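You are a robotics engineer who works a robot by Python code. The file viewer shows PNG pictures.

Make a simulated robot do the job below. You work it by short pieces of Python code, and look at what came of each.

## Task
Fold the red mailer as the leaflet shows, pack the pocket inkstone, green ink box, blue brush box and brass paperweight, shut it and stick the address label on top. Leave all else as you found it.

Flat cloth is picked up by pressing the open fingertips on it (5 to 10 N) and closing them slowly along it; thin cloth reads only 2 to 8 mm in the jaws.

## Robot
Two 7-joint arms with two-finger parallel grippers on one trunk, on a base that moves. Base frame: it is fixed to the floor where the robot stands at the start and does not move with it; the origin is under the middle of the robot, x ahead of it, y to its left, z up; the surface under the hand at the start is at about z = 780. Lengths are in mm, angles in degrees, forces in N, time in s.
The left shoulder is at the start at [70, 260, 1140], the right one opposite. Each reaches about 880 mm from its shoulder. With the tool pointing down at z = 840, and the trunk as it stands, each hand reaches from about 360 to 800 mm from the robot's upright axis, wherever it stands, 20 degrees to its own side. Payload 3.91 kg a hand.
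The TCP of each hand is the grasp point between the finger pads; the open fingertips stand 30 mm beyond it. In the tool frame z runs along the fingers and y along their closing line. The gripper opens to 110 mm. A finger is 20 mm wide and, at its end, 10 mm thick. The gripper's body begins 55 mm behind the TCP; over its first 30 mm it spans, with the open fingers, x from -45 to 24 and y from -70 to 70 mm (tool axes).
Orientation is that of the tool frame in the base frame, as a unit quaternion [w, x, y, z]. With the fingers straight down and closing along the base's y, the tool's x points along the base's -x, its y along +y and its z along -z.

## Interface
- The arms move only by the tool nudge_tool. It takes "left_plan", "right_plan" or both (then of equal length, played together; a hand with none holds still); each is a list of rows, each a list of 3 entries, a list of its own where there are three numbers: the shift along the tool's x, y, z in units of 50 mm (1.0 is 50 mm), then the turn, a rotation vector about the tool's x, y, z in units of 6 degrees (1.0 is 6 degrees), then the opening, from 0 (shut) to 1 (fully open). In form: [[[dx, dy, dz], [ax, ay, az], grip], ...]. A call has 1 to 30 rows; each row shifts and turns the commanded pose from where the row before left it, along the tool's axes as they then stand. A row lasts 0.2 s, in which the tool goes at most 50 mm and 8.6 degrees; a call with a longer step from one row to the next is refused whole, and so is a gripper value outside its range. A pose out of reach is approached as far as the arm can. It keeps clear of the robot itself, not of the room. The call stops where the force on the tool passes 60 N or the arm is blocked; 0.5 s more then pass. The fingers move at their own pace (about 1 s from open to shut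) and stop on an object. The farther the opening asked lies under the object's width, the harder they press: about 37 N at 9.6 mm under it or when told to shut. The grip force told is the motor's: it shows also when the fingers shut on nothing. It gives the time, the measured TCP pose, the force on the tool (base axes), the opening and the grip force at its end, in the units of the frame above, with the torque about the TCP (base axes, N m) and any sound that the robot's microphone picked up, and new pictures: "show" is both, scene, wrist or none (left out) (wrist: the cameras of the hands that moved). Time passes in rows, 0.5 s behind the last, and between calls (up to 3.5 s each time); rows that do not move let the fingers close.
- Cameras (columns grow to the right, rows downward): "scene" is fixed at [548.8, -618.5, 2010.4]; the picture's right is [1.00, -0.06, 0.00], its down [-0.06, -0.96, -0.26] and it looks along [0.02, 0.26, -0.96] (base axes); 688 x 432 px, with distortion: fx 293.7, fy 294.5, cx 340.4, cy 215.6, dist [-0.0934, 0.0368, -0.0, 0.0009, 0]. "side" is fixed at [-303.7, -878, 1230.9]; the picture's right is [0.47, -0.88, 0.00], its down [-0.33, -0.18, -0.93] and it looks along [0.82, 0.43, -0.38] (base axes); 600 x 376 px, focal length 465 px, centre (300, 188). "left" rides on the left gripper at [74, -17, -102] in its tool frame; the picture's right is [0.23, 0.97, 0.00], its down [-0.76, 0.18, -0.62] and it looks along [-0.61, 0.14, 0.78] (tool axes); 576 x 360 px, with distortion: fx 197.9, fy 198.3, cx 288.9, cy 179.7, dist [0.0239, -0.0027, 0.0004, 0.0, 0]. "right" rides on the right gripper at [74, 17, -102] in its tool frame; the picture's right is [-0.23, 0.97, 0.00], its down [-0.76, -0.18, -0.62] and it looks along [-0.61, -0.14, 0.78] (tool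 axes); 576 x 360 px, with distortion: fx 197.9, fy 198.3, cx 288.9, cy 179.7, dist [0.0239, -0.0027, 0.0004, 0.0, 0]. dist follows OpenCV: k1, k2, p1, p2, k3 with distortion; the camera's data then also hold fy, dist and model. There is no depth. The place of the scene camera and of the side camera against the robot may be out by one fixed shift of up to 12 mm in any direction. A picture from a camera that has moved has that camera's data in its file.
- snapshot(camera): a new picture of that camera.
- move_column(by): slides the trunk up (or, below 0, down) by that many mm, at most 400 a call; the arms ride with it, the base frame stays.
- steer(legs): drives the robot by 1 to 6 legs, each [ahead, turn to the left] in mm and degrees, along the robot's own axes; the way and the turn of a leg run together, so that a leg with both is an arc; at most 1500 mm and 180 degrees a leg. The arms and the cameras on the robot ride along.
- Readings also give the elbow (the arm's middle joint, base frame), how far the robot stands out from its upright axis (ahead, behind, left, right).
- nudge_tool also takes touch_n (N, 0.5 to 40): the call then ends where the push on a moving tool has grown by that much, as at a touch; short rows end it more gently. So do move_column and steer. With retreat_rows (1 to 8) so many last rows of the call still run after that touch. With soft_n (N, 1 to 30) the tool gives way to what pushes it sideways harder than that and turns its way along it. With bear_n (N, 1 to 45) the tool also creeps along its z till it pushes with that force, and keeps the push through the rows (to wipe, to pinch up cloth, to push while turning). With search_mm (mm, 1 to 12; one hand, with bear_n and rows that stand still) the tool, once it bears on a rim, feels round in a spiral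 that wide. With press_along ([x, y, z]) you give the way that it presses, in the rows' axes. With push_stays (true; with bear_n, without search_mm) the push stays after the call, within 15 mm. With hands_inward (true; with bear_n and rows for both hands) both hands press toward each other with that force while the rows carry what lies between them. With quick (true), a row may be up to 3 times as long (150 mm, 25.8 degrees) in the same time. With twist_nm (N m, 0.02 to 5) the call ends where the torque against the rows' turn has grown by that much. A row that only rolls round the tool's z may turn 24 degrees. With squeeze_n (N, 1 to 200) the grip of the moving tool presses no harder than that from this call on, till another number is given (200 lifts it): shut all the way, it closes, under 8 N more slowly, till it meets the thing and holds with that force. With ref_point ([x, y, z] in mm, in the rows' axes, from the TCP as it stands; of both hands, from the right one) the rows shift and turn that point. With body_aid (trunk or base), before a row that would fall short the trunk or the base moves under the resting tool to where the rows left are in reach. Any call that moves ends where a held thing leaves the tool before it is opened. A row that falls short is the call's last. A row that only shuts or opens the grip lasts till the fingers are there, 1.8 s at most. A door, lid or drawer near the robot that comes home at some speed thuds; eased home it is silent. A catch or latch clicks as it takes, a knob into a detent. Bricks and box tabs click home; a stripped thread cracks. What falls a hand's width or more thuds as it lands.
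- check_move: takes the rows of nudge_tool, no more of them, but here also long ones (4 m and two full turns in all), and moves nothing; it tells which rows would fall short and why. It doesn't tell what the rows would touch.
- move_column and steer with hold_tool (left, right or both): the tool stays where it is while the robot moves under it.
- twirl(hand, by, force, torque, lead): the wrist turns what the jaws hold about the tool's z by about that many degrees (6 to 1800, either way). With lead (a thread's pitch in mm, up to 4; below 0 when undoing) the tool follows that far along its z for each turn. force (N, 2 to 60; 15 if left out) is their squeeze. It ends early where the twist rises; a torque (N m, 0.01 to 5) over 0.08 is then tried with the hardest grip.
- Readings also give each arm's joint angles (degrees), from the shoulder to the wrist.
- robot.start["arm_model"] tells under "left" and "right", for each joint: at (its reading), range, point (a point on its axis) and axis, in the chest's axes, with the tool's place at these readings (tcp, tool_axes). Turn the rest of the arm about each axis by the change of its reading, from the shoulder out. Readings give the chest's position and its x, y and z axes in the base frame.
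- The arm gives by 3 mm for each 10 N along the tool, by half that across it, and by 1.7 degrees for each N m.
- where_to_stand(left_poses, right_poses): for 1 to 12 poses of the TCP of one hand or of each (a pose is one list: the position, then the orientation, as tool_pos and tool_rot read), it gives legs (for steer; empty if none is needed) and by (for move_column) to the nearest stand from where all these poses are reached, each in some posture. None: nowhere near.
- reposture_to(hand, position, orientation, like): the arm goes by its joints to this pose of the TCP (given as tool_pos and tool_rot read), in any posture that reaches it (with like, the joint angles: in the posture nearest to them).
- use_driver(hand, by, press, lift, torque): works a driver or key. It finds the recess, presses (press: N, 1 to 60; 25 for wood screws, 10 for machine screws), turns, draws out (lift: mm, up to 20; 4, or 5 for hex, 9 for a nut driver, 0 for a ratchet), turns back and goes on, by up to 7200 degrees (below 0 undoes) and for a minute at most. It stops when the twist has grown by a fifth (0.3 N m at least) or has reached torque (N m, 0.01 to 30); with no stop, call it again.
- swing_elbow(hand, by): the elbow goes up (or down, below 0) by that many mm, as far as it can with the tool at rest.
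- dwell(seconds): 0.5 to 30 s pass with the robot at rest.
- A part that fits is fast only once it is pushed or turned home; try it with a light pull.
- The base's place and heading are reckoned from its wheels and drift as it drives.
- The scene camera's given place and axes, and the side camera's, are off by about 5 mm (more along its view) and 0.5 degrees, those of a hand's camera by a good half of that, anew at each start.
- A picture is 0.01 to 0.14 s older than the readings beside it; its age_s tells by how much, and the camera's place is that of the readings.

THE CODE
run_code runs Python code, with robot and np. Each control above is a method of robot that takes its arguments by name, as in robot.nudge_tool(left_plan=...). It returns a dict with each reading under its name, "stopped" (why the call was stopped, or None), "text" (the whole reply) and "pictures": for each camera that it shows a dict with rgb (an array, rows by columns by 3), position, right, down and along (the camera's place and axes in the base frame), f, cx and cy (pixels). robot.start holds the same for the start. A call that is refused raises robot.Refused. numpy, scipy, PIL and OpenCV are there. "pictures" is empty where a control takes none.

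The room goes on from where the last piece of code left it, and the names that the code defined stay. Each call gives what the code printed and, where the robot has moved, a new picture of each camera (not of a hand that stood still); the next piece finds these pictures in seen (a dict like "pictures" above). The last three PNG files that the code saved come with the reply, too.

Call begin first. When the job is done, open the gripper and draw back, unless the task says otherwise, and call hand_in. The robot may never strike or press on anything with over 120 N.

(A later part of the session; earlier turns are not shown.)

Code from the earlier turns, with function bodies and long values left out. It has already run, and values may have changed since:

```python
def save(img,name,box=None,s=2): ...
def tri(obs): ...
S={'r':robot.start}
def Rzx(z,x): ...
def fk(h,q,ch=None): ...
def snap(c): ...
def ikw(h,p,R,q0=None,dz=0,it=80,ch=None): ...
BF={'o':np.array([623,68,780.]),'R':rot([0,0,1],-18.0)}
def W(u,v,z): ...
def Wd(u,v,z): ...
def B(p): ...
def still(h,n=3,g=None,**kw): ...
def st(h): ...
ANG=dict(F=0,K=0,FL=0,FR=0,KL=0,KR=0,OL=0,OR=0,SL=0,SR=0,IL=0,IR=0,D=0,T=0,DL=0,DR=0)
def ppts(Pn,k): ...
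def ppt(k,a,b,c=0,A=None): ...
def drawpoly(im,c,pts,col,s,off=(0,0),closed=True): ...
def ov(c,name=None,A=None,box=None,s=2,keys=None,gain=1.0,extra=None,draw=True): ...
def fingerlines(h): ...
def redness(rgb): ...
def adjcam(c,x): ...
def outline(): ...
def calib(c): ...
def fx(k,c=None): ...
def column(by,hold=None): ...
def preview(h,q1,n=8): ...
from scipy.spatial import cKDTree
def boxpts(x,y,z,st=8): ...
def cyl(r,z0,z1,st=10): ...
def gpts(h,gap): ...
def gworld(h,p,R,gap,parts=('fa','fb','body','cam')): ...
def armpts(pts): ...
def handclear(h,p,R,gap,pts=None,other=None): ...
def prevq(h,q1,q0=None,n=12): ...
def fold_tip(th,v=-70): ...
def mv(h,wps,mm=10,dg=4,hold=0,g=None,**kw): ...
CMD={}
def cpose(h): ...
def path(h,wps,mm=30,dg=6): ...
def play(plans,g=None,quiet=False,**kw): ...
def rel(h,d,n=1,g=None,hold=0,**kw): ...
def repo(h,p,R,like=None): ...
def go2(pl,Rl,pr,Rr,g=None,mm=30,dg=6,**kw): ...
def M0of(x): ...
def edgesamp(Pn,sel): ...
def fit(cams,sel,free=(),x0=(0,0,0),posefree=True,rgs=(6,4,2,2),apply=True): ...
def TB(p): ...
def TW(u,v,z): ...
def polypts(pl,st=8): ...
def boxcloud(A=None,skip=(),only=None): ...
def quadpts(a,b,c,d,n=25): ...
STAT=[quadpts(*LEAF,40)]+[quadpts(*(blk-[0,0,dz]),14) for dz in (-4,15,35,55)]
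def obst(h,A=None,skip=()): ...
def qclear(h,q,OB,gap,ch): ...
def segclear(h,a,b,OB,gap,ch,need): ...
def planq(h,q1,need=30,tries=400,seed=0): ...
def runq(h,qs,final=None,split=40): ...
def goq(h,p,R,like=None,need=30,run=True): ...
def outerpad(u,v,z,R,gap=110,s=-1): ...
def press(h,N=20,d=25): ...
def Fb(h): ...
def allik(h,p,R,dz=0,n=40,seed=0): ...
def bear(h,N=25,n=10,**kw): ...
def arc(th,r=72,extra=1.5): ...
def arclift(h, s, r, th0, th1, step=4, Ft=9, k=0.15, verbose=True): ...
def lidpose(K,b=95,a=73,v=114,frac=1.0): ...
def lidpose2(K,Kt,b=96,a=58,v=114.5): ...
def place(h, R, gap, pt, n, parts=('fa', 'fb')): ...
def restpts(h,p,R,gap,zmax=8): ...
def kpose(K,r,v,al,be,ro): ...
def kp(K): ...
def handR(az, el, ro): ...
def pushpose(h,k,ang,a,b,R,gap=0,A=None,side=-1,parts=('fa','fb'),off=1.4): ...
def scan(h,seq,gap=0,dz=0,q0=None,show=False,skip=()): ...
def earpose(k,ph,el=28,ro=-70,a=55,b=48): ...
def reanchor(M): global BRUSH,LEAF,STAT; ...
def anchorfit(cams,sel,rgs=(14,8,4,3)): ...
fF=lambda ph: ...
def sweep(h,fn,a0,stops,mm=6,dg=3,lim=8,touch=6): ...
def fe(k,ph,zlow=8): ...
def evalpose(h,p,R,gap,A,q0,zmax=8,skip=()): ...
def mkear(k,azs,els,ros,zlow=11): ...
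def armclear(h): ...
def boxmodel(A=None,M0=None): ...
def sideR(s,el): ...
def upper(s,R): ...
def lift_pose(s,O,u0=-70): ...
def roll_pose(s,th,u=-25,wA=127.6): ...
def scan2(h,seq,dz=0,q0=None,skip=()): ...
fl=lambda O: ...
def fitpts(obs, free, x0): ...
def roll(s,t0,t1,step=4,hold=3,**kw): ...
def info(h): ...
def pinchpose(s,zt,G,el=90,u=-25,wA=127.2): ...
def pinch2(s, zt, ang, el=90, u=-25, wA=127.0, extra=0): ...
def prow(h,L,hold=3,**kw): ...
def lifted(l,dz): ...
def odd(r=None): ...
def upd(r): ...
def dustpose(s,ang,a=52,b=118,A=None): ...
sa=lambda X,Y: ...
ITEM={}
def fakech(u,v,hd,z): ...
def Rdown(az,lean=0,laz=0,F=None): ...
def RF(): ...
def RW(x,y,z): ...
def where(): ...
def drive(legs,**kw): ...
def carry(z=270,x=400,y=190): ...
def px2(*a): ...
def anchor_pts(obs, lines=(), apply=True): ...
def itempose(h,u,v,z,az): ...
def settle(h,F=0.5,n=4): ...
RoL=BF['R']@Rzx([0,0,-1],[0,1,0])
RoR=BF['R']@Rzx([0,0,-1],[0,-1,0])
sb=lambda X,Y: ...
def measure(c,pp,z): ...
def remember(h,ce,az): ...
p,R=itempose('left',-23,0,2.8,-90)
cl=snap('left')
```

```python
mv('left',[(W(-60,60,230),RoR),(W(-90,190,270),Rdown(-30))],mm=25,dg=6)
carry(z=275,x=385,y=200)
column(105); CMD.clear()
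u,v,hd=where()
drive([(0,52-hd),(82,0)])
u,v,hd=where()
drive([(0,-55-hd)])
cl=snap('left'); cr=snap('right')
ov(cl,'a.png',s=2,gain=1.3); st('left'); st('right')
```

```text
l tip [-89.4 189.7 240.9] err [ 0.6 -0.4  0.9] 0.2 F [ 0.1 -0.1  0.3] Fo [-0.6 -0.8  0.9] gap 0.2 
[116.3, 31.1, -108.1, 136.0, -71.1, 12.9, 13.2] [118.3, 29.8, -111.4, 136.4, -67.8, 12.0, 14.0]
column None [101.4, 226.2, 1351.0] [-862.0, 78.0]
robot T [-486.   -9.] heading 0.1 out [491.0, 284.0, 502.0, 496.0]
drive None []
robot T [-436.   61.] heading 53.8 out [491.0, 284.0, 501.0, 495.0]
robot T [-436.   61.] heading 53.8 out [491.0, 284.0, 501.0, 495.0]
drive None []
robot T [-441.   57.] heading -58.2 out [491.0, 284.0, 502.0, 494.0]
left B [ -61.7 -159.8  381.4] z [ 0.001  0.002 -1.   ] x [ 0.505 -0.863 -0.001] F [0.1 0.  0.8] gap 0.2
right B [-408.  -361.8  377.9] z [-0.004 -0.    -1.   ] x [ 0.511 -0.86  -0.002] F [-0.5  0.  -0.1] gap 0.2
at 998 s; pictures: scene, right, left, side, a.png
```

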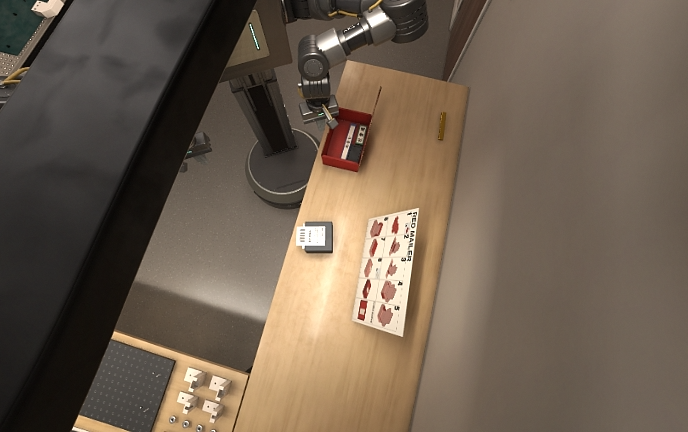

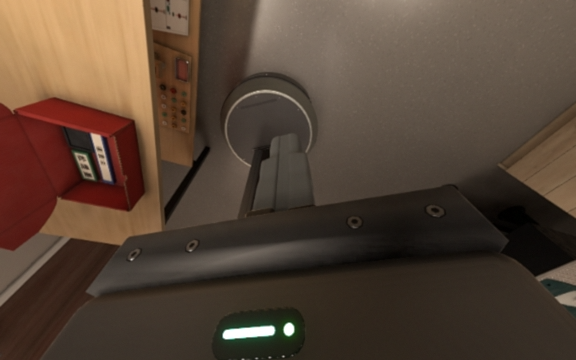

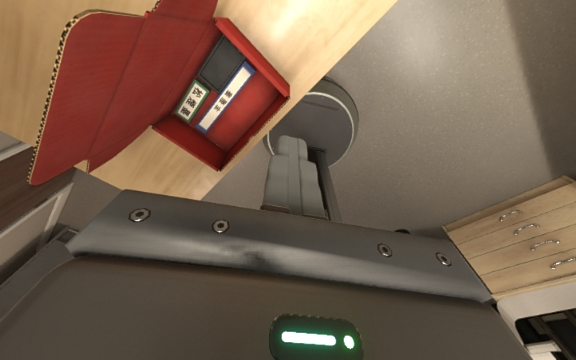

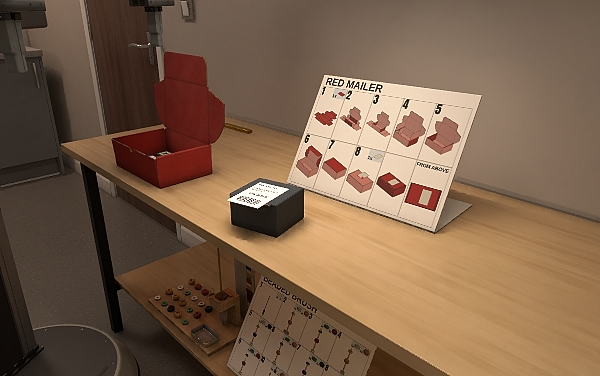

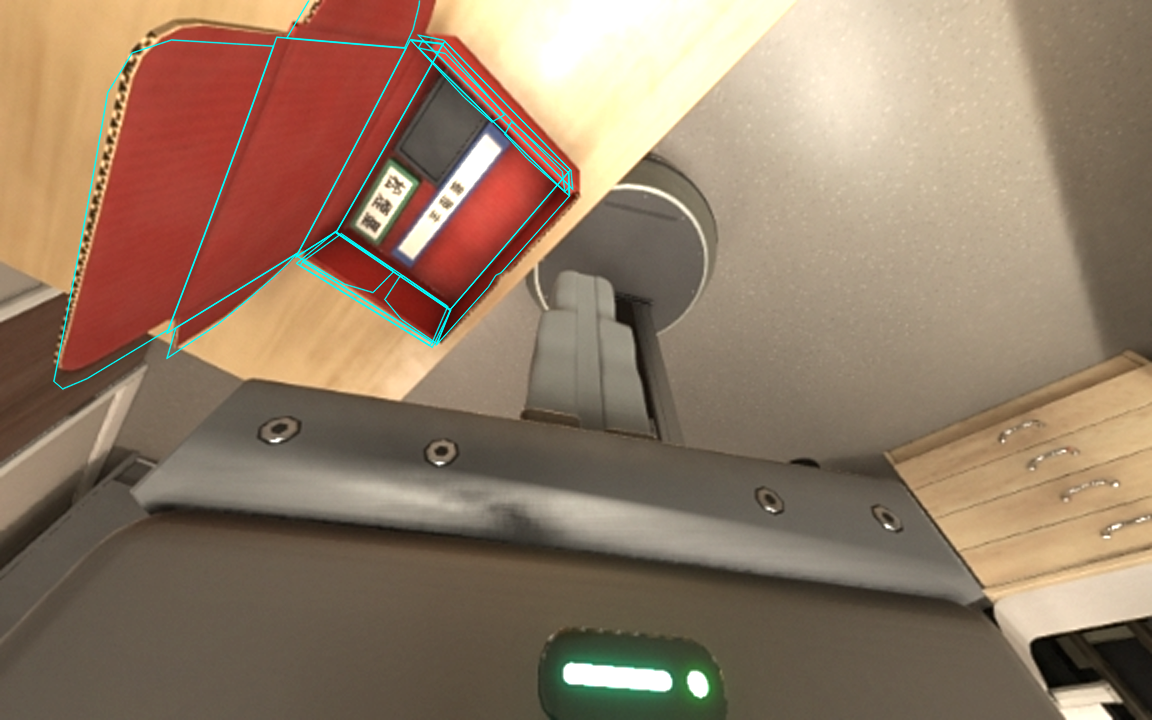

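```python
SELT={'F':[1,4],'OL':[1],'OR':[1],'T':[0,3,6],'DL':[1,2,3],'DR':[1,2,3,4]}
x=anchorfit([cl,cr],SELT,rgs=(10,6,3,2)); where()
STAT=STAT[:2]
wall=np.array([TW(513,v_,z_) for v_ in range(-900,600,20) for z_ in range(0,700,20)]); STAT.append(wall)
for dz in (-100,-130,-160):
  for az in (93.5,-86.5):
    R=Rdown(az,6,3.5); p=TW(413,207,3)-R[:,2]*30
    sols=allik('left',p,R,dz,n=20)
    tree=cKDTree(np.vstack([boxcloud()]+STAT))
    for q,m,pts in sols[:3]:
        c,rr=armpts(pts); print(dz,az,np.round(q),round(m),round((tree.query(c)[0]-rr).min()),round(tree.query(gworld('left',p,R,50))[0].min()))
```

```text
fit [ -3.3 -11.   -1.4] {} n [56, 36] of 83 med 0.3
robot T [-439.   57.] heading -56.8 out [491.0, 284.0, 502.0, 494.0]
-100 93.5 [ 56.  76. -90.  50. -54.  11.  39.] 30 75 47
-100 93.5 [ 47.  76. -74.  48. -59.   6.  34.] 25 75 47
-100 93.5 [ 20.  38.  63.  55. -41. -92. -58.] 23 -51 47
-100 -86.5 [  67.   76. -109.   52.  -48.   15. -135.] 36 75 47
-100 -86.5 [  59.   76.  -96.   51.  -52.   12. -139.] 32 75 47
-100 -86.5 [ 26.  36.  48.  53.  46. -91.  48.] 24 -49 47
-130 93.5 [ 58.  79. -86.  53. -59.   8.  38.] 25 75 47
-130 93.5 [ 83.  46. 125.  54.  57.   9. 135.] 22 70 47
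-130 93.5 [ 45.  78. -66.  51. -64.   3.  33.] 20 75 47
-130 -86.5 [  68.   79. -101.   55.  -56.   11. -139.] 28 75 47
-130 -86.5 [  60.   79.  -88.   54.  -59.    8. -142.] 25 75 47
-130 -86.5 [ 82.  45. 123.  53.  60.   7. -43.] 24 66 47
-160 93.5 [ 91.  46. 124.  60.  55.  13. 129.] 23 73 47
-160 93.5 [ 62.  82. -84.  56. -65.   5.  37.] 19 75 47
-160 93.5 [  21.   37.   51.   68.   17. -104. -105.] 11 -57 47
-160 -86.5 [ 90.  45. 123.  59.  57.  12. -49.] 24 71 47
-160 -86.5 [  73.   82. -100.   57.  -61.    8. -141.] 23 75 47
-160 -86.5 [  21.   36.   54.   69.    7. -104.   82.] 11 -59 47
at 998 s; pictures: none, as the robot has not moved
```

```python
Rp=Rdown(93.5,6,3.5); pp0=TW(395,207,140)
q,e,m,pts=ikw('left',pp0+[0,0,100],Rp,np.array([56,76,-90,50,-54,11,39.])); print(np.round(q),e,m)
goq('left',pp0+[0,0,100],Rp,like=q,need=45)
c,rr=armpts(fk('left',S['r']['left_joint angles'])[2]); tree=cKDTree(np.vstack([boxcloud()]+STAT)); cl_after=(tree.query(c-[0,0,100])[0]-rr).min(); print('clear after lowering',cl_after)
if cl_after>40: column(-100); CMD.clear()
still('left',4,g=0.5)
cl=snap('left'); ov(cl,'a.png',s=2,gain=1.3,draw=False,extra=[[TW(*q) for q in ITEM['brass']]]);
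```

```text
[  85.   87. -101.   66.  -71.    2.   40.] 2.2036157753469847e-09 13.457272490362385
goal q [  86.   87. -102.   66.  -70.    3.   40.] err 0.0 margin 14
direct; clear 224 28 28
left repo None [ 184.  -160.6  322.2] [102.7, 58.7, -107.9, 100.6, -69.0, 8.2, 26.7]
left repo None [401.2 205.6 239.8] [82.8, 86.5, -99.7, 65.0, -70.0, 2.9, 39.9]
clear after lowering 87.87290296061363
column None [170.6, 276.2, 1255.4] [-766.0, 174.0]
at 1004 s; pictures: scene, right, left, side, a.png
```

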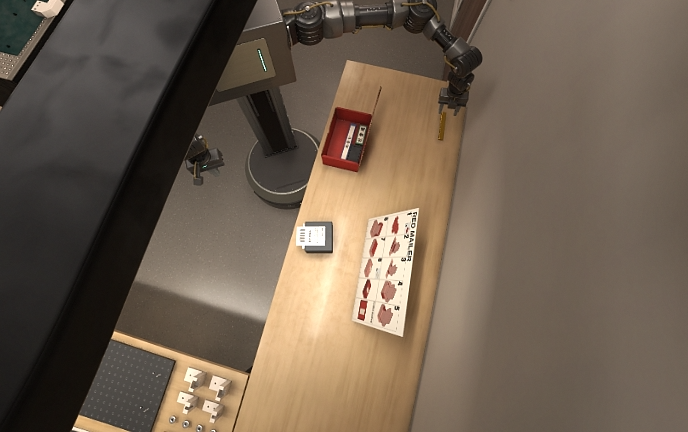

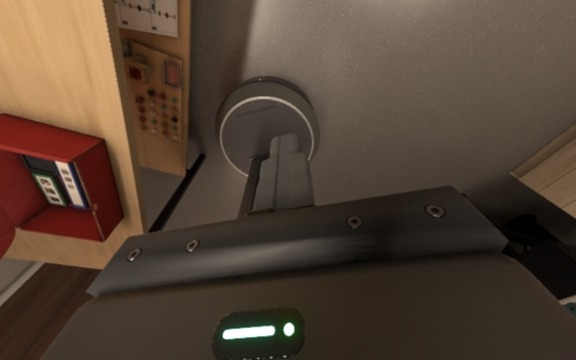

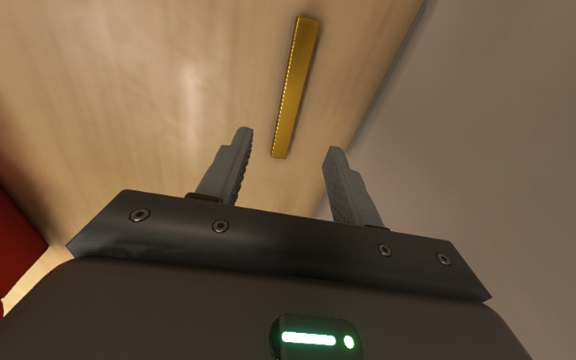

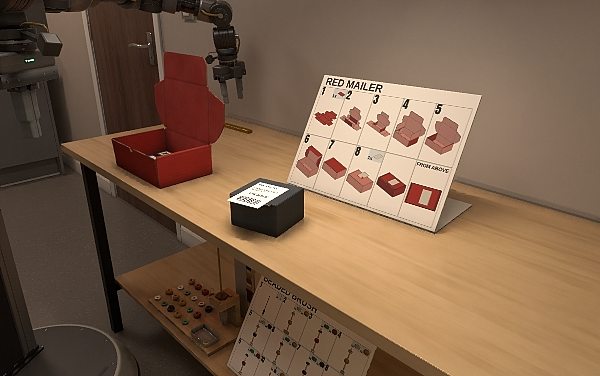

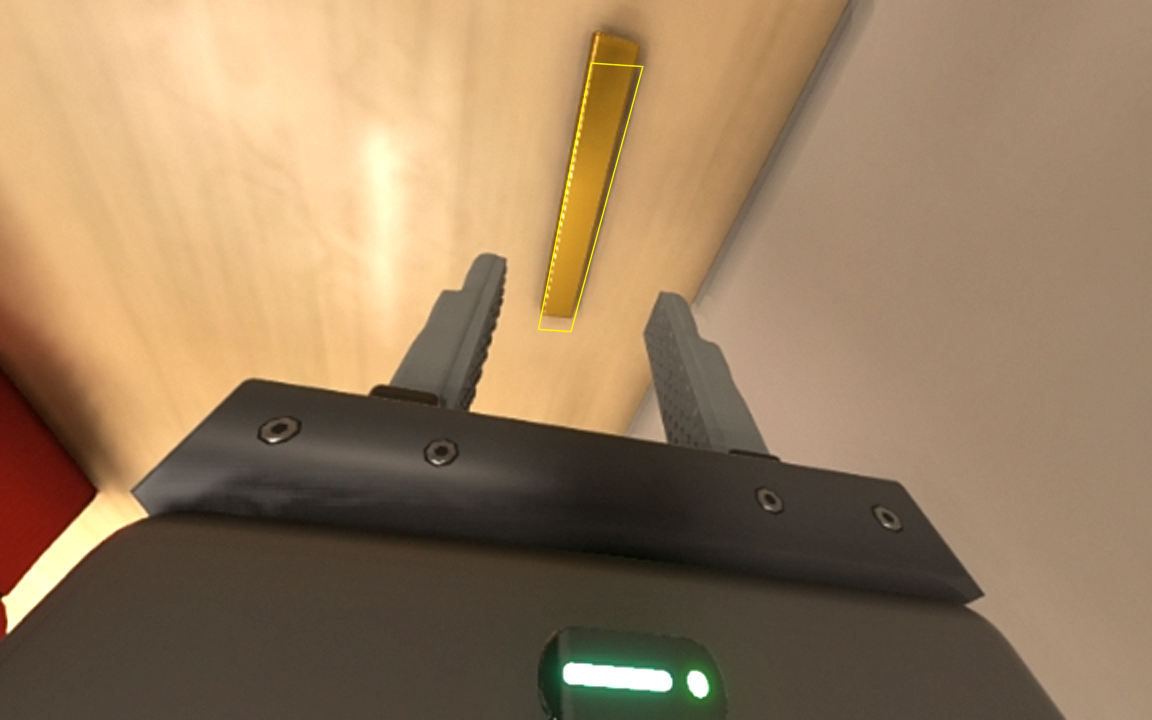

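```python
cA=cl
ce,az=measure(cl,px2(541,314,595,33,640,44,572,318),8)
Rp=Rdown(az,3,az-90)
mv('left',[(np.r_[ce[:2],780+45]-Rp[:,2]*30,Rp)],mm=12,hold=3,g=0.42); print(S['r']['left_joint angles'])
cl=snap('left'); ov(cl,'a.png',s=2,gain=1.3,draw=False);
```

```text
centre [410.7 212.3   8. ] L 152.5 W 21.8 az 94.1
l tip [418.2 208.3  45. ] err [ 1.6 -0.9  0. ] 0.3 F [-0.3  0.1  0.8] Fo [ 0.4 -0.3  0. ] gap 46.4 
[71.3, 77.3, -103.6, 49.1, -60.0, 15.4, 37.9]
at 1007 s; pictures: scene, left, side, a.png
```

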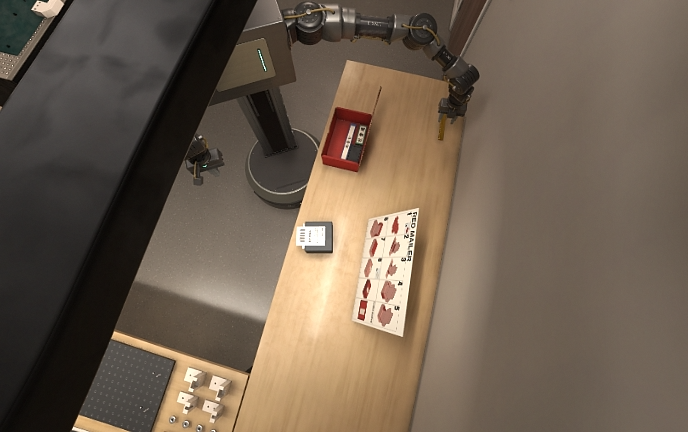

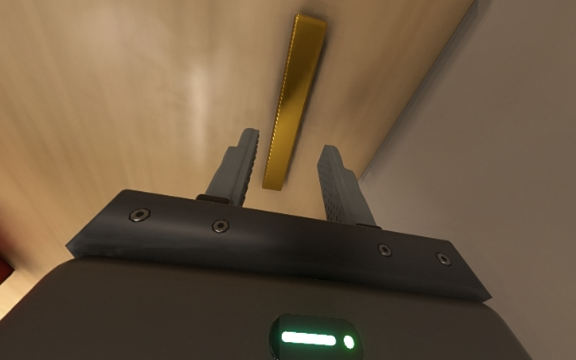

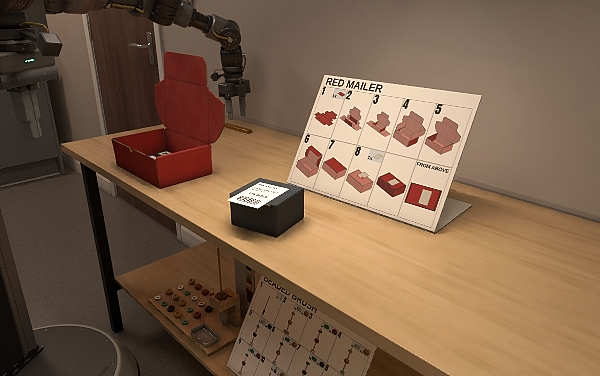

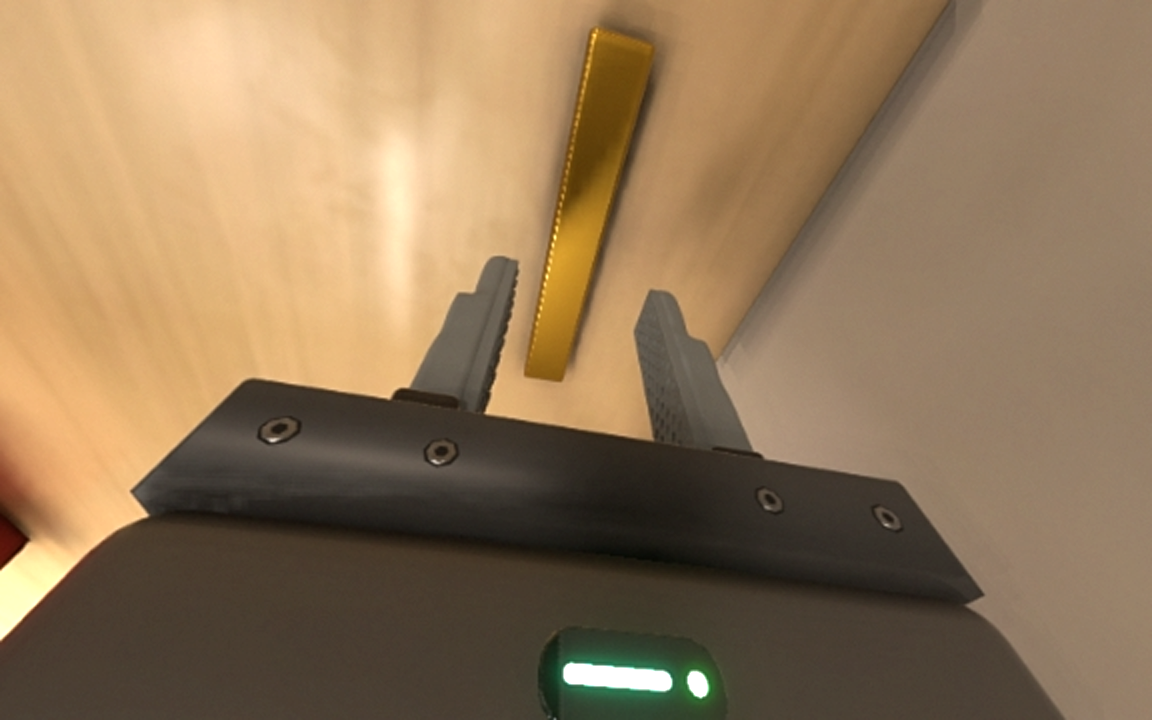

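```python
ce,az=measure(cl,px2(525,376,594,31,653,45,562,381),8)
print([np.round(TB(tri([(cA,a),(cl,b)])[0]),1) for a,b in zip(px2(541,314,595,33,640,44,572,318),px2(525,376,594,31,653,45,562,381))])
Rp=Rdown(az,2,az-90); tip=np.r_[ce[:2],780.]
mv('left',[(tip+[0,0,12]-Rp[:,2]*30,Rp)],mm=8,hold=2,touch_n=6)
mv('left',[(tip+[0,0,-3]-Rp[:,2]*30,Rp)],mm=2,hold=2,touch_n=3)
CMD.pop('left',None); rel('left',(0,0,2),n=1,hold=2); info('left')
still('left',9,g=0.0,squeeze_n=200); info('left'); remember('left',ce,az)
rel('left',(0,0,20),n=4,hold=4); info('left'); print(S['r']['left_mean force'],S['r']['left_moment'])
cl=snap('left'); ov(cl,'a.png',s=2,gain=1.1,draw=False); save(snap('side')['rgb'],'c.png',(190,75,290,155),8)
```

```text
centre [409.9 209.9   8. ] L 154.4 W 20.9 az 94.1
[array([402.9, 143.7,  21.1]), array([394.1, 286.4,  11.9]), array([407.2, 287.5,  46. ]), array([422.8, 145.9,  22.1])]
l tip [415.7 205.2  10.5] err [-0.1 -1.5 -1.5] 0.5 F [-0.5 -0.3 -0.4] Fo [0.3 0.4 0. ] gap 46.4 
STOP stopped in row 8 (left hand): the force on the tool changed by as much as was asked; the commanded pose now li
l tip [414.8 205.8   0.8] err [-1.  -1.   3.8] 0.5 F [-0.3 -0.3  1. ] Fo [-0.5 -0.3 -0.5] gap 46.4 
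l tip [415.4 206.    1.8] F [ 0.2  1.1 -0.5] Fo [0.5 0.1 0.7] gap 46.2 grip 0.1  
l tip [414.8 206.6   0.7] F [-0.   1.   0.8] Fo [-0.2  0.5 -0.5] gap 21.5 grip 37.0  
[ 0.3  0.  30.7]
l tip [414.  207.2  22.5] F [-0.6 -0.6 -3.5] Fo [-0.5 -0.6 -1.1] gap 21.5 grip 36.9  
[-0.09, -0.05, -3.14] [-0.04, -0.04, -0.04]
at 1017 s; pictures: scene, left, side, a.png, c.png
```

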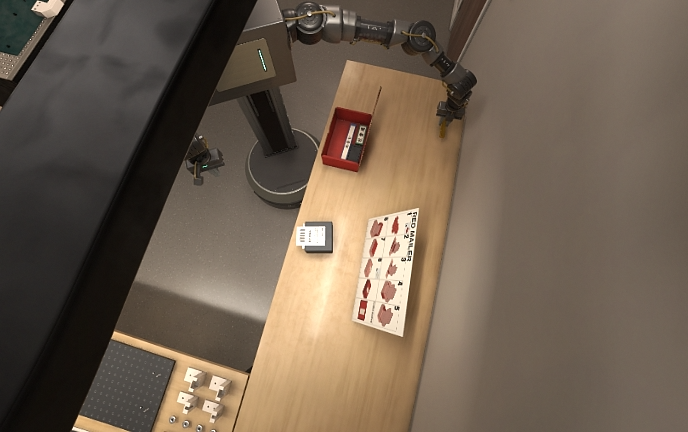

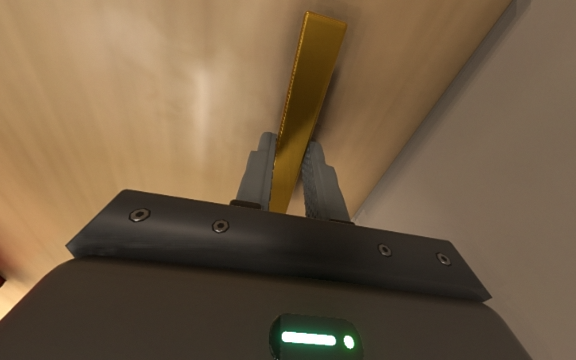

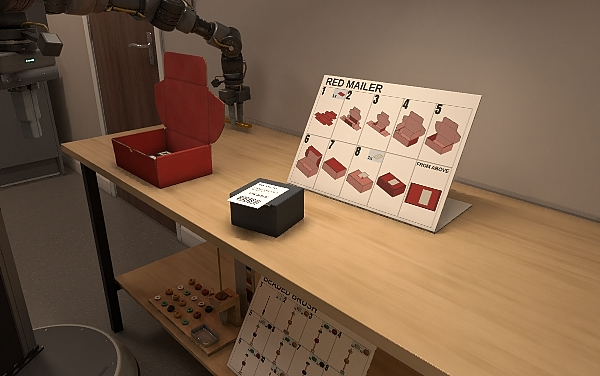

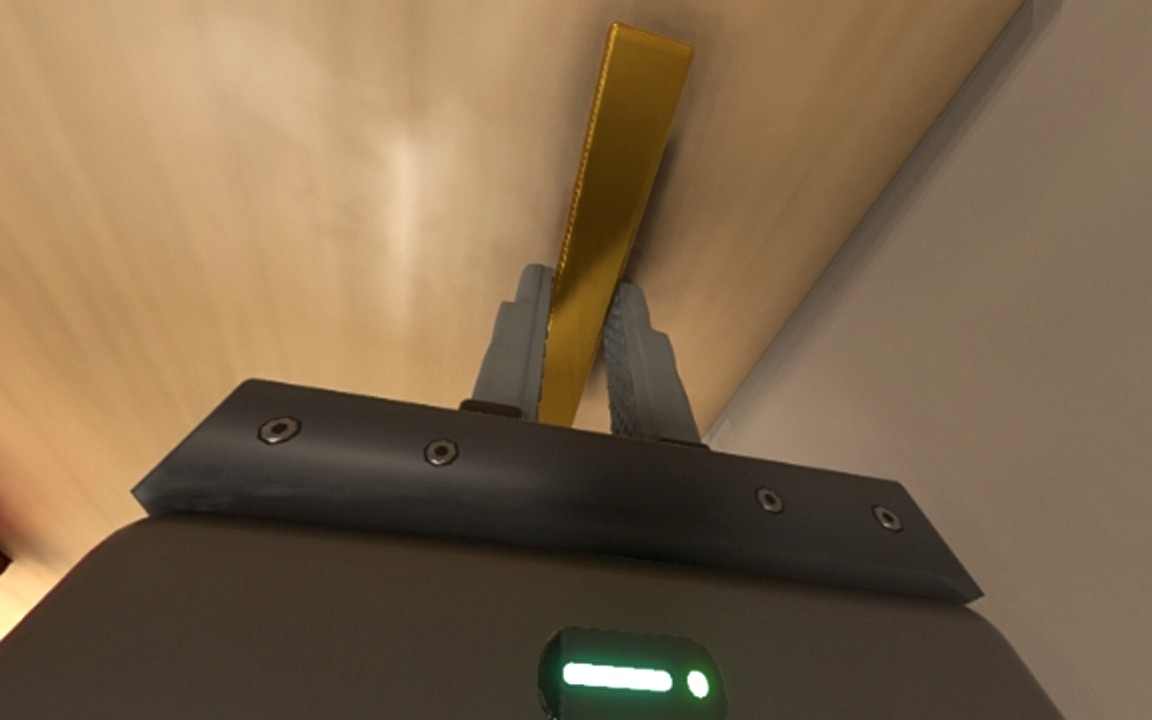

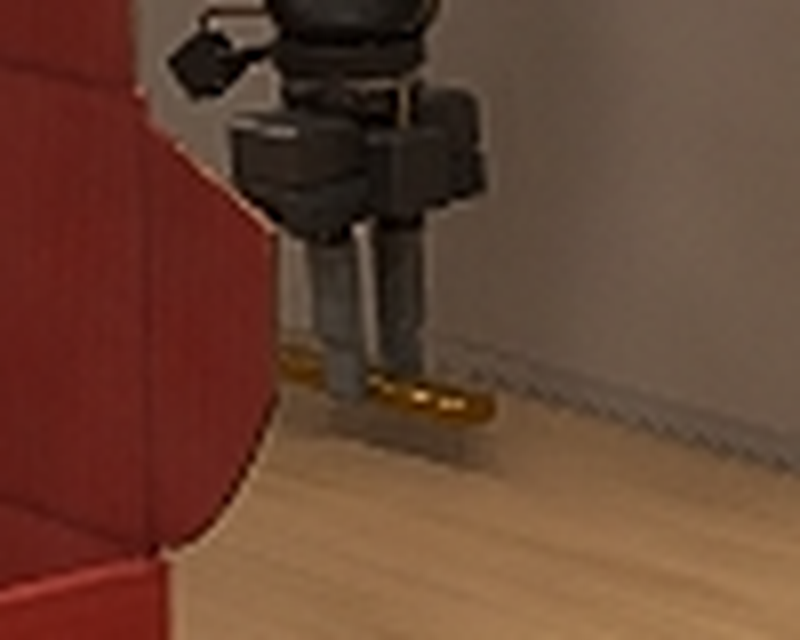

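```python
mv('left',[(TW(405,215,90),None),(TW(300,260,150),None),(TW(240,270,160),None)],mm=15,hold=1); print(S['r']['left_joint angles'])
column(95); CMD.clear()
u,v,hd=where()
drive([(0,-hd)])
info('left'); st('right'); print(S['r']['left_joint angles'])
pc,Rc=RW(400,200,340),Rdown(90,F=RF())
q,e,m,pts=ikw('left',pc,Rc,np.array([112,28,-111,130,-69,10,100.])); print(np.round(q),e,m)
qs=goq('left',pc,Rc,like=q,need=90,run=False)
q0=np.array(S['r']['left_joint angles'])
for q1 in qs:
    for t_ in np.linspace(0,1,6)[1:]:
        p,R,_,_=fk('left',q0+(q1-q0)*t_); print(np.round(TB(p)),'tilt',round(np.degrees(np.arccos(np.clip(-R[2,2],-1,1)))))
    q0=q1
```

```text
l tip [247.8 272.3 128.4] err [-0.3  1.7 -1.6] 0.2 F [ 0.2 -0.3 -2.3] Fo [0.8 0.4 0.4] gap 21.5 
[73.5, 110.5, -91.9, 105.7, -70.6, -0.4, 56.1]
column None [172.8, 274.3, 1343.0] [-856.0, 84.0]
robot T [-439.   57.] heading -56.8 out [489.0, 284.0, 742.0, 495.0]
drive None []
robot T [-433.   59.] heading 1.4 out [489.0, 284.0, 742.0, 496.0]
l tip [-242.6  756.4  224.4] F [-0.3 -0.2 -3.5] Fo [ 0.1 -0.5 -0.5] gap 21.5 grip 36.8  
right B [ -43.9 -123.3  373.6] z [-0.001 -0.004 -1.   ] x [ 1.     0.005 -0.001] F [ 0.1 -0.5 -0.5] gap 0.2
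[73.0, 110.6, -91.1, 105.7, -70.9, -0.2, 56.0]
[ 119.   27. -122.  133.  -60.    8.  100.] 7.52975401234239e-06 11.45941270743836
goal q [ 119.   27. -122.  133.  -60.    8.  100.] err 0.0 margin 11
direct; clear 385 218 221
[-128.  632.  235.] tilt 9
[-43. 508. 253.] tilt 15
[ -9. 396. 286.] tilt 15
[-14. 313. 317.] tilt 10
[-38. 269. 340.] tilt 0
at 1025 s; pictures: scene, right, left, side
```

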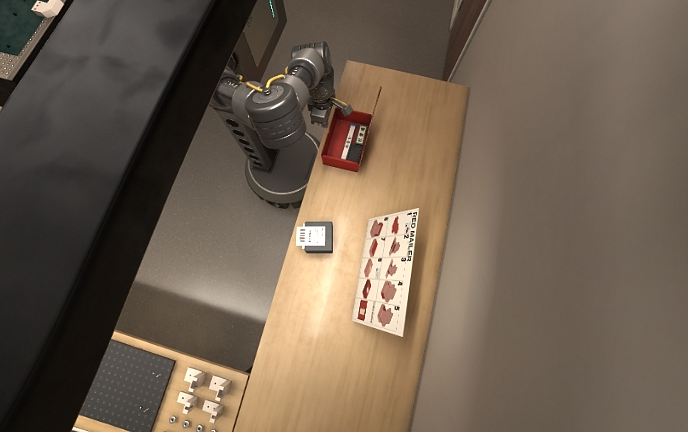

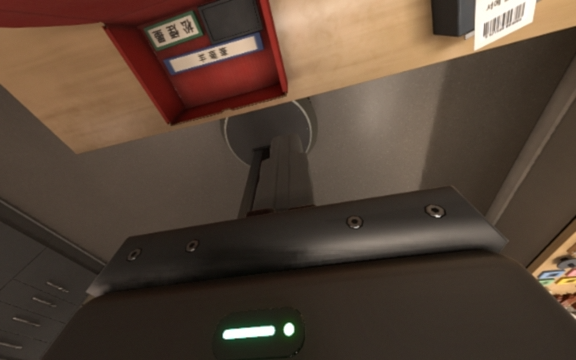

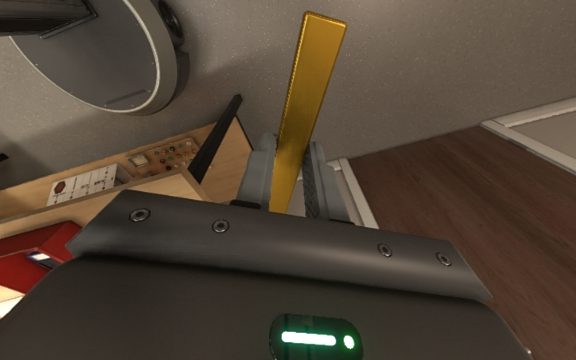

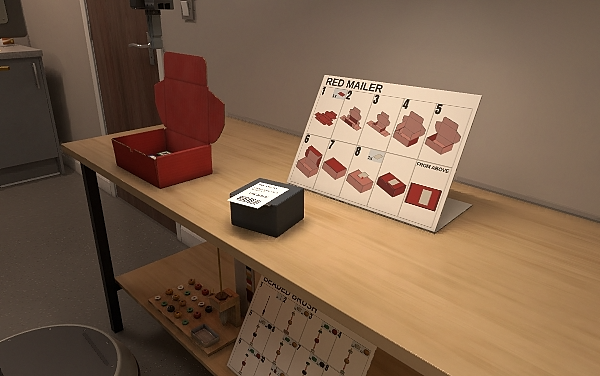

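```python
runq('left',qs,(pc,Rc),split=30); info('left'); CMD.clear()
def tuckpose(T,v=-60,a=48,skew=0,cam=-1,A=None):
    # pinch the tuck flap from its free edge; tool z runs toward the crease, skewed toward +v by skew
    M=boxmodel({**(A or {}),'T':T})['T'][0]; ex=M[:3,0]; ev=Wd(0,1,0)
    p=M[:3,3]+ex*a+ev*v
    z=-ex*np.cos(np.radians(skew))+ev*np.sin(np.radians(skew)); x=(ev*np.cos(np.radians(skew))+ex*np.sin(np.radians(skew)))*cam
    return p,Rzx(z,x)
def straddle(phi,T,v=0,b1=105,a2=58,cam=-1,open_=0):
    A={'D':180-phi-ANG['K'],'T':T}; A['D']=(180-phi)-ANG['K']
    Pn=boxmodel(A); MD,MT=Pn['D'][0],Pn['T'][0]; ev=Wd(0,1,0)
    P1=MD[:3,3]+MD[:3,0]*b1-MD[:3,2]*1.4+ev*v; P2=MT[:3,3]+MT[:3,0]*a2-MT[:3,2]*1.4+ev*v
    y=P2-P1; G=np.linalg.norm(y); y/=G; z=np.cross(y,ev); z*=np.sign(-z[2])
    G2=G+open_
    return P1+y*G2/2-z*30,Rzx(z,ev*cam),G2,A
for ph,T in [(50,66),(45,66),(38,85),(32,106),(24,106)]:
    p,R,G,A=straddle(ph,T); print(ph,T,np.round(B(p)),np.round(BF['R'].T@R[:,2],2),round(G),'tip T',np.round(B(ppt('T',76,0,0,A))))
S0=S['r']
for uu in (-490,-530,-570):
  for zc in (1200,1280):
    cp,cR=fakech(uu,-8,0,zc); S['r']=dict(S0); S['r']['chest position']=cp; S['r']['chest axes']=cR.T
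    out=[]
    for skew,cam in [(0,-1),(35,-1),(35,1)]:
        o=scan('right',[(tuckpose(T,v=-75,skew=skew,cam=cam),{'T':T,'DL':72,'DR':72}) for T in range(0,105,13)],gap=5,skip=('T',)); out.append((skew,cam,o['err'],o['marg'],o['clear']))
    o=scan('right',[(straddle(ph,T)[:2],straddle(ph,T)[3]) for ph,T in [(50,66),(38,85),(32,106),(24,106)]],gap=80,skip=('T','D')); out.append(('str',o['err'],o['marg']))
    o=scan('right',[(dustpose(-1,a),{'DR':a}) for a in range(0,100,14)],gap=5,skip=('DR',)); out.append(('DR',o['err'],o['marg'],o['clear']))
    print(uu,zc,out)
S['r']=S0
```

```text
left repo None [-52.6 555.8 244.1] [75.6, 82.3, -87.9, 113.7, -69.1, 1.5, 70.0]
left repo None [  1.2 370.5 303.3] [100.2, 55.6, -106.8, 123.4, -66.6, 4.6, 85.0]
left repo None [-30.4 275.3 340.5] [115.2, 28.3, -118.5, 132.0, -63.5, 6.4, 99.8]
l tip [-30.5 275.1 310.5] F [ 0.2  0.5 -2.9] Fo [-0.3  0.1  0.1] gap 21.5 grip 37.1  
50 66 [-20.   0. 206.] [-0.26  0.   -0.97] 93 tip T [-89.   0. 182.]
45 66 [-30.   0. 196.] [-0.17  0.   -0.99] 93 tip T [-97.   0. 167.]
38 85 [-43.   0. 173.] [ 0.13  0.   -0.99] 83 tip T [-91.   0. 124.]
32 106 [-48.   0. 153.] [ 0.43  0.   -0.9 ] 68 tip T [-69.   0.  93.]
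24 106 [-56.   0. 134.] [ 0.55 -0.   -0.84] 68 tip T [-69.   0.  72.]
-490 1200 [(0, -1, 310, 0, 38), (35, -1, 0, 15, 6), (35, 1, 190, 0, 2), ('str', 0, 5), ('DR', 8, 0, 5)]
-490 1280 [(0, -1, 399, 0, 38), (35, -1, 0, 20, 6), (35, 1, 206, 0, 2), ('str', 0, 6), ('DR', 2, 0, 5)]
-530 1200 [(0, -1, 298, 0, 38), (35, -1, 0, 22, 6), (35, 1, 165, 0, 2), ('str', 0, 10), ('DR', 0, 5, 5)]
-530 1280 [(0, -1, 233, 0, 38), (35, -1, 0, 28, 6), (35, 1, 164, 0, 2), ('str', 0, 11), ('DR', 0, 7, 5)]
-570 1200 [(0, -1, 506, 0, -20), (35, -1, 0, 30, 6), (35, 1, 172, 0, 2), ('str', 0, 10), ('DR', 0, 13, 5)]
-570 1280 [(0, -1, 468, 0, 38), (35, -1, 0, 33, 6), (35, 1, 155, 0, 2), ('str', 0, 9), ('DR', 0, 14, 5)]
at 1031 s; pictures: scene, left, side
```

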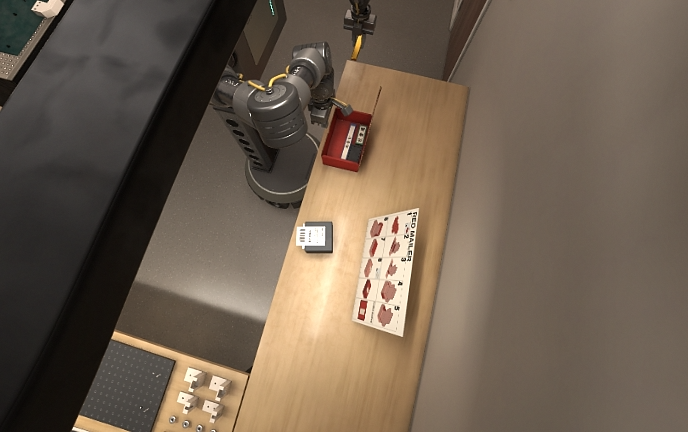

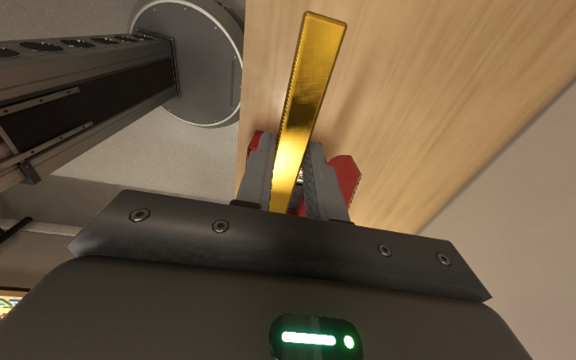

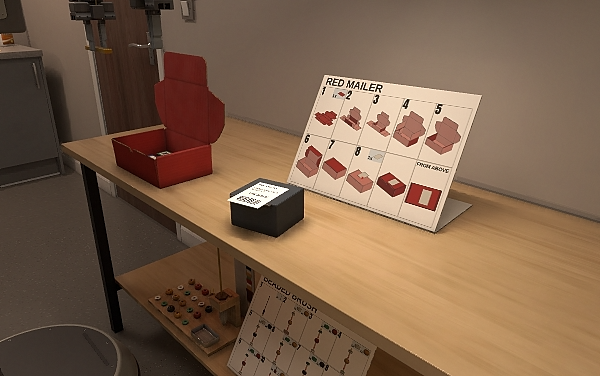

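```python
u,v,hd=where()
drive([(0,32-hd),(-126,0)])
u,v,hd=where()
drive([(0,-hd+1)])
column(-80); CMD.clear()
mv('right',[(W(-60,-210,250),RoR)],mm=25,dg=6,hold=1)
mv('left',[(W(-60,150,240),RoL)],mm=20,dg=6,hold=3)
cl=snap('left'); cr=snap('right')
ov(cl,'a.png',s=2,gain=1.3); ov(cr,'b.png',s=2,gain=1.3); where()
```

```text
robot T [-433.   59.] heading 1.4 out [489.0, 284.0, 492.0, 494.0]
drive None []
robot T [-537.  -10.] heading 33.4 out [491.0, 284.0, 489.0, 495.0]
robot T [-537.  -10.] heading 33.4 out [491.0, 284.0, 489.0, 495.0]
drive None []
robot T [-536.   -7.] heading 0.1 out [489.0, 284.0, 490.0, 494.0]
column None [52.2, 247.7, 1275.3] [-782.0, 158.0]
r tip [ -59.9 -209.8  220. ] err [0.1 0.1 0. ] 0.3 F [-0.   0.4 -0.2] Fo [-0.8 -0.9 -3.2] gap 0.2 
l tip [-59.6 147.5 208. ] err [ 0.4 -2.6 -2. ] 0.2 F [-0.7  0.1 -3.6] Fo [-0.3 -0.6 -0.1] gap 21.5 
robot T [-536.   -7.] heading 0.1 out [537.0, 284.0, 428.0, 493.0]
at 1044 s; pictures: scene, right, left, side, a.png, b.png
```

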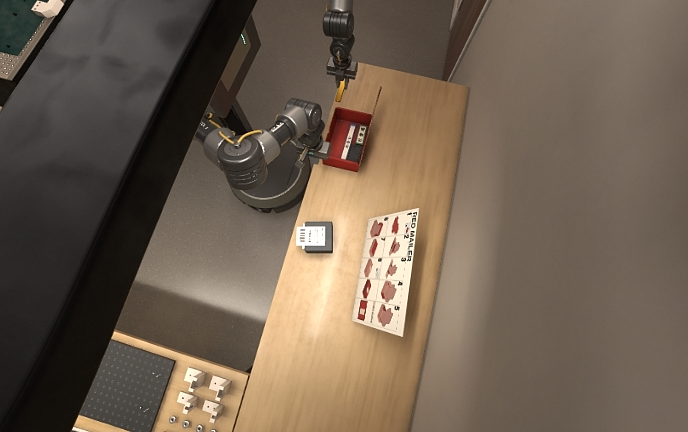

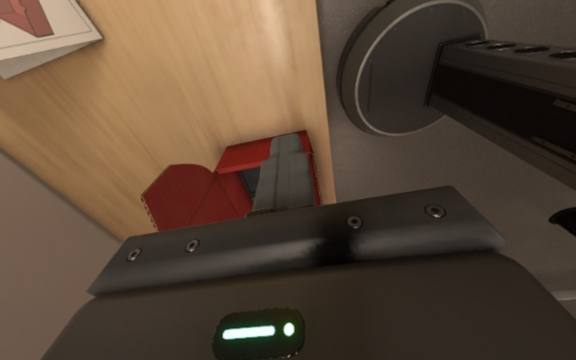

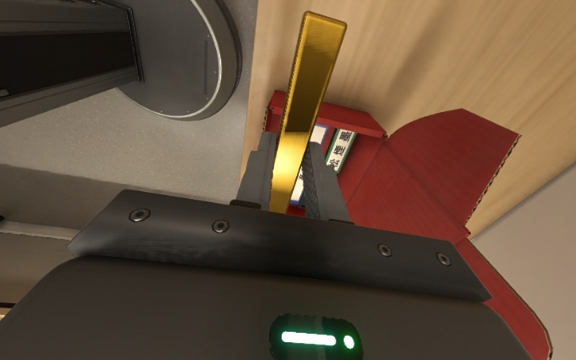

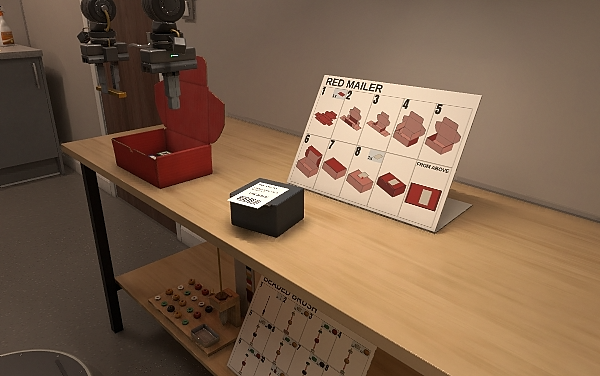

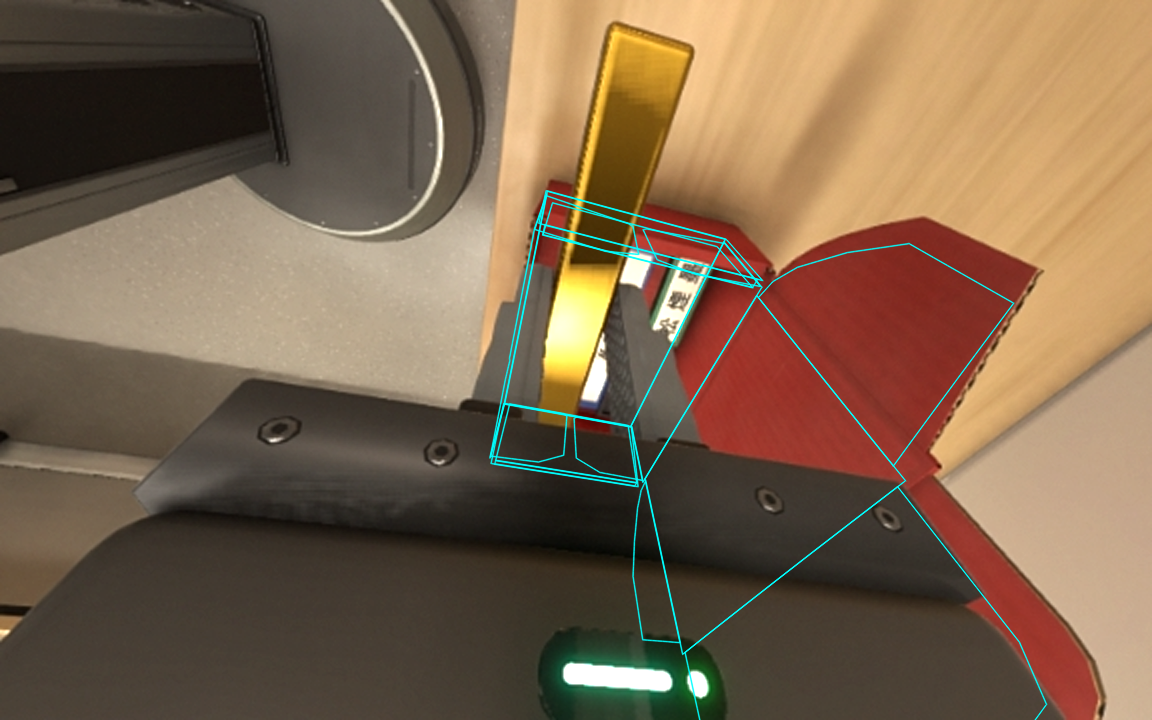

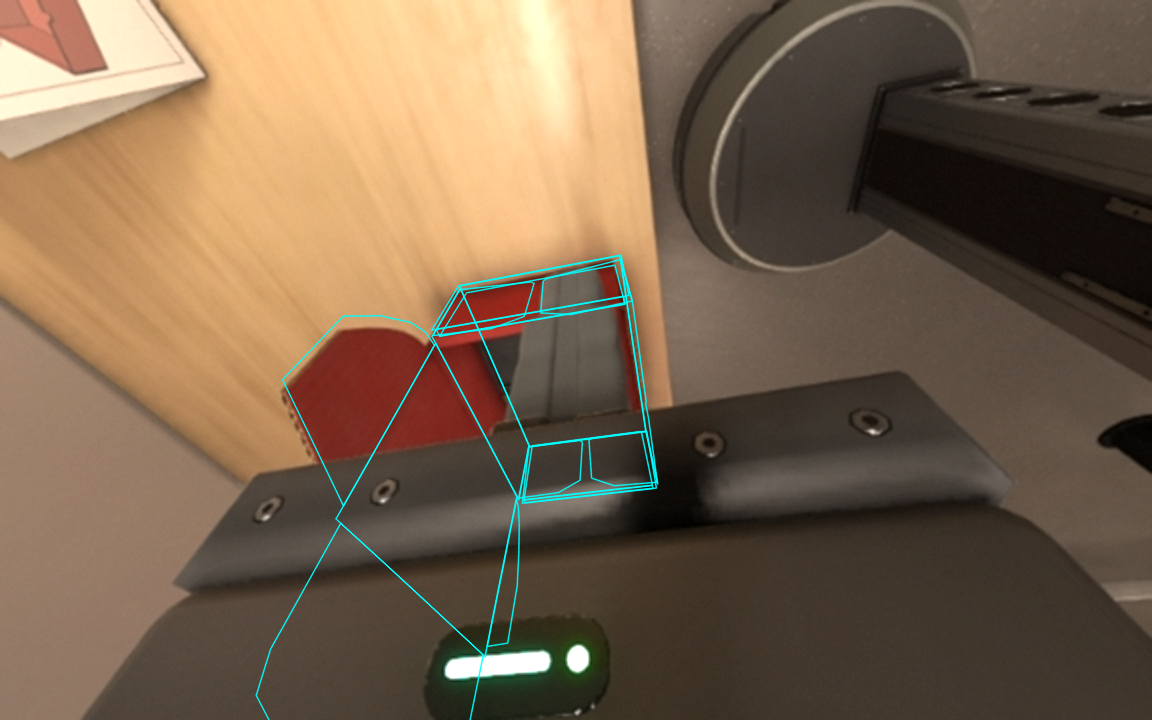

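```python
M=np.eye(4); M[:3,3]=Wd(2,12,0); reanchor(M)
SELT={'F':[0,1,4,5],'OL':[0,2,3],'OR':[0,2,3],'DL':[1,2,3,4,5],'DR':[1,2,3,4,5]}
x=anchorfit([cl,cr],SELT,rgs=(6,4,3,2)); where()
RoL=BF['R']@Rzx([0,0,-1],[0,1,0]); RoR=BF['R']@Rzx([0,0,-1],[0,-1,0])
mv('right',[(W(-60,-260,250),RoR)],mm=25)
p,R=itempose('left',-42,0,2.8,90); print(B(p))
mv('left',[(p+Wd(0,40,150),R),(p+Wd(0,0,115),R)],mm=15,hold=3)
cl=snap('left'); ov(cl,'a.png',s=2,gain=1.3,keys=['base','F','OR','OL','K','D']); ov(cr,'b.png',s=2,gain=1.3);
```

```text
fit [ 2.1 -2.6  2. ] {} n [44, 34] of 112 med 0.84
robot T [-540.    2.] heading -1.9 out [537.0, 284.0, 428.0, 493.0]
r tip [ -60.3 -260.   222.2] err [-0.3  0.   2.2] 0.3 F [ 0.3 -0.7  0. ] Fo [-0.1  0.4 -2.6] gap 0.2 
[-42.86170794  -0.09007183  33.53282704]
l tip [-4.090e+01  1.000e-01  1.179e+02] err [ 1.2  0.3 -0.6] 0.4 F [-0.2  0.8 -2.7] Fo [-0.2  0.3  0.2] gap 21.5
at 1048 s; pictures: scene, right, left, side, a.png, b.png
```

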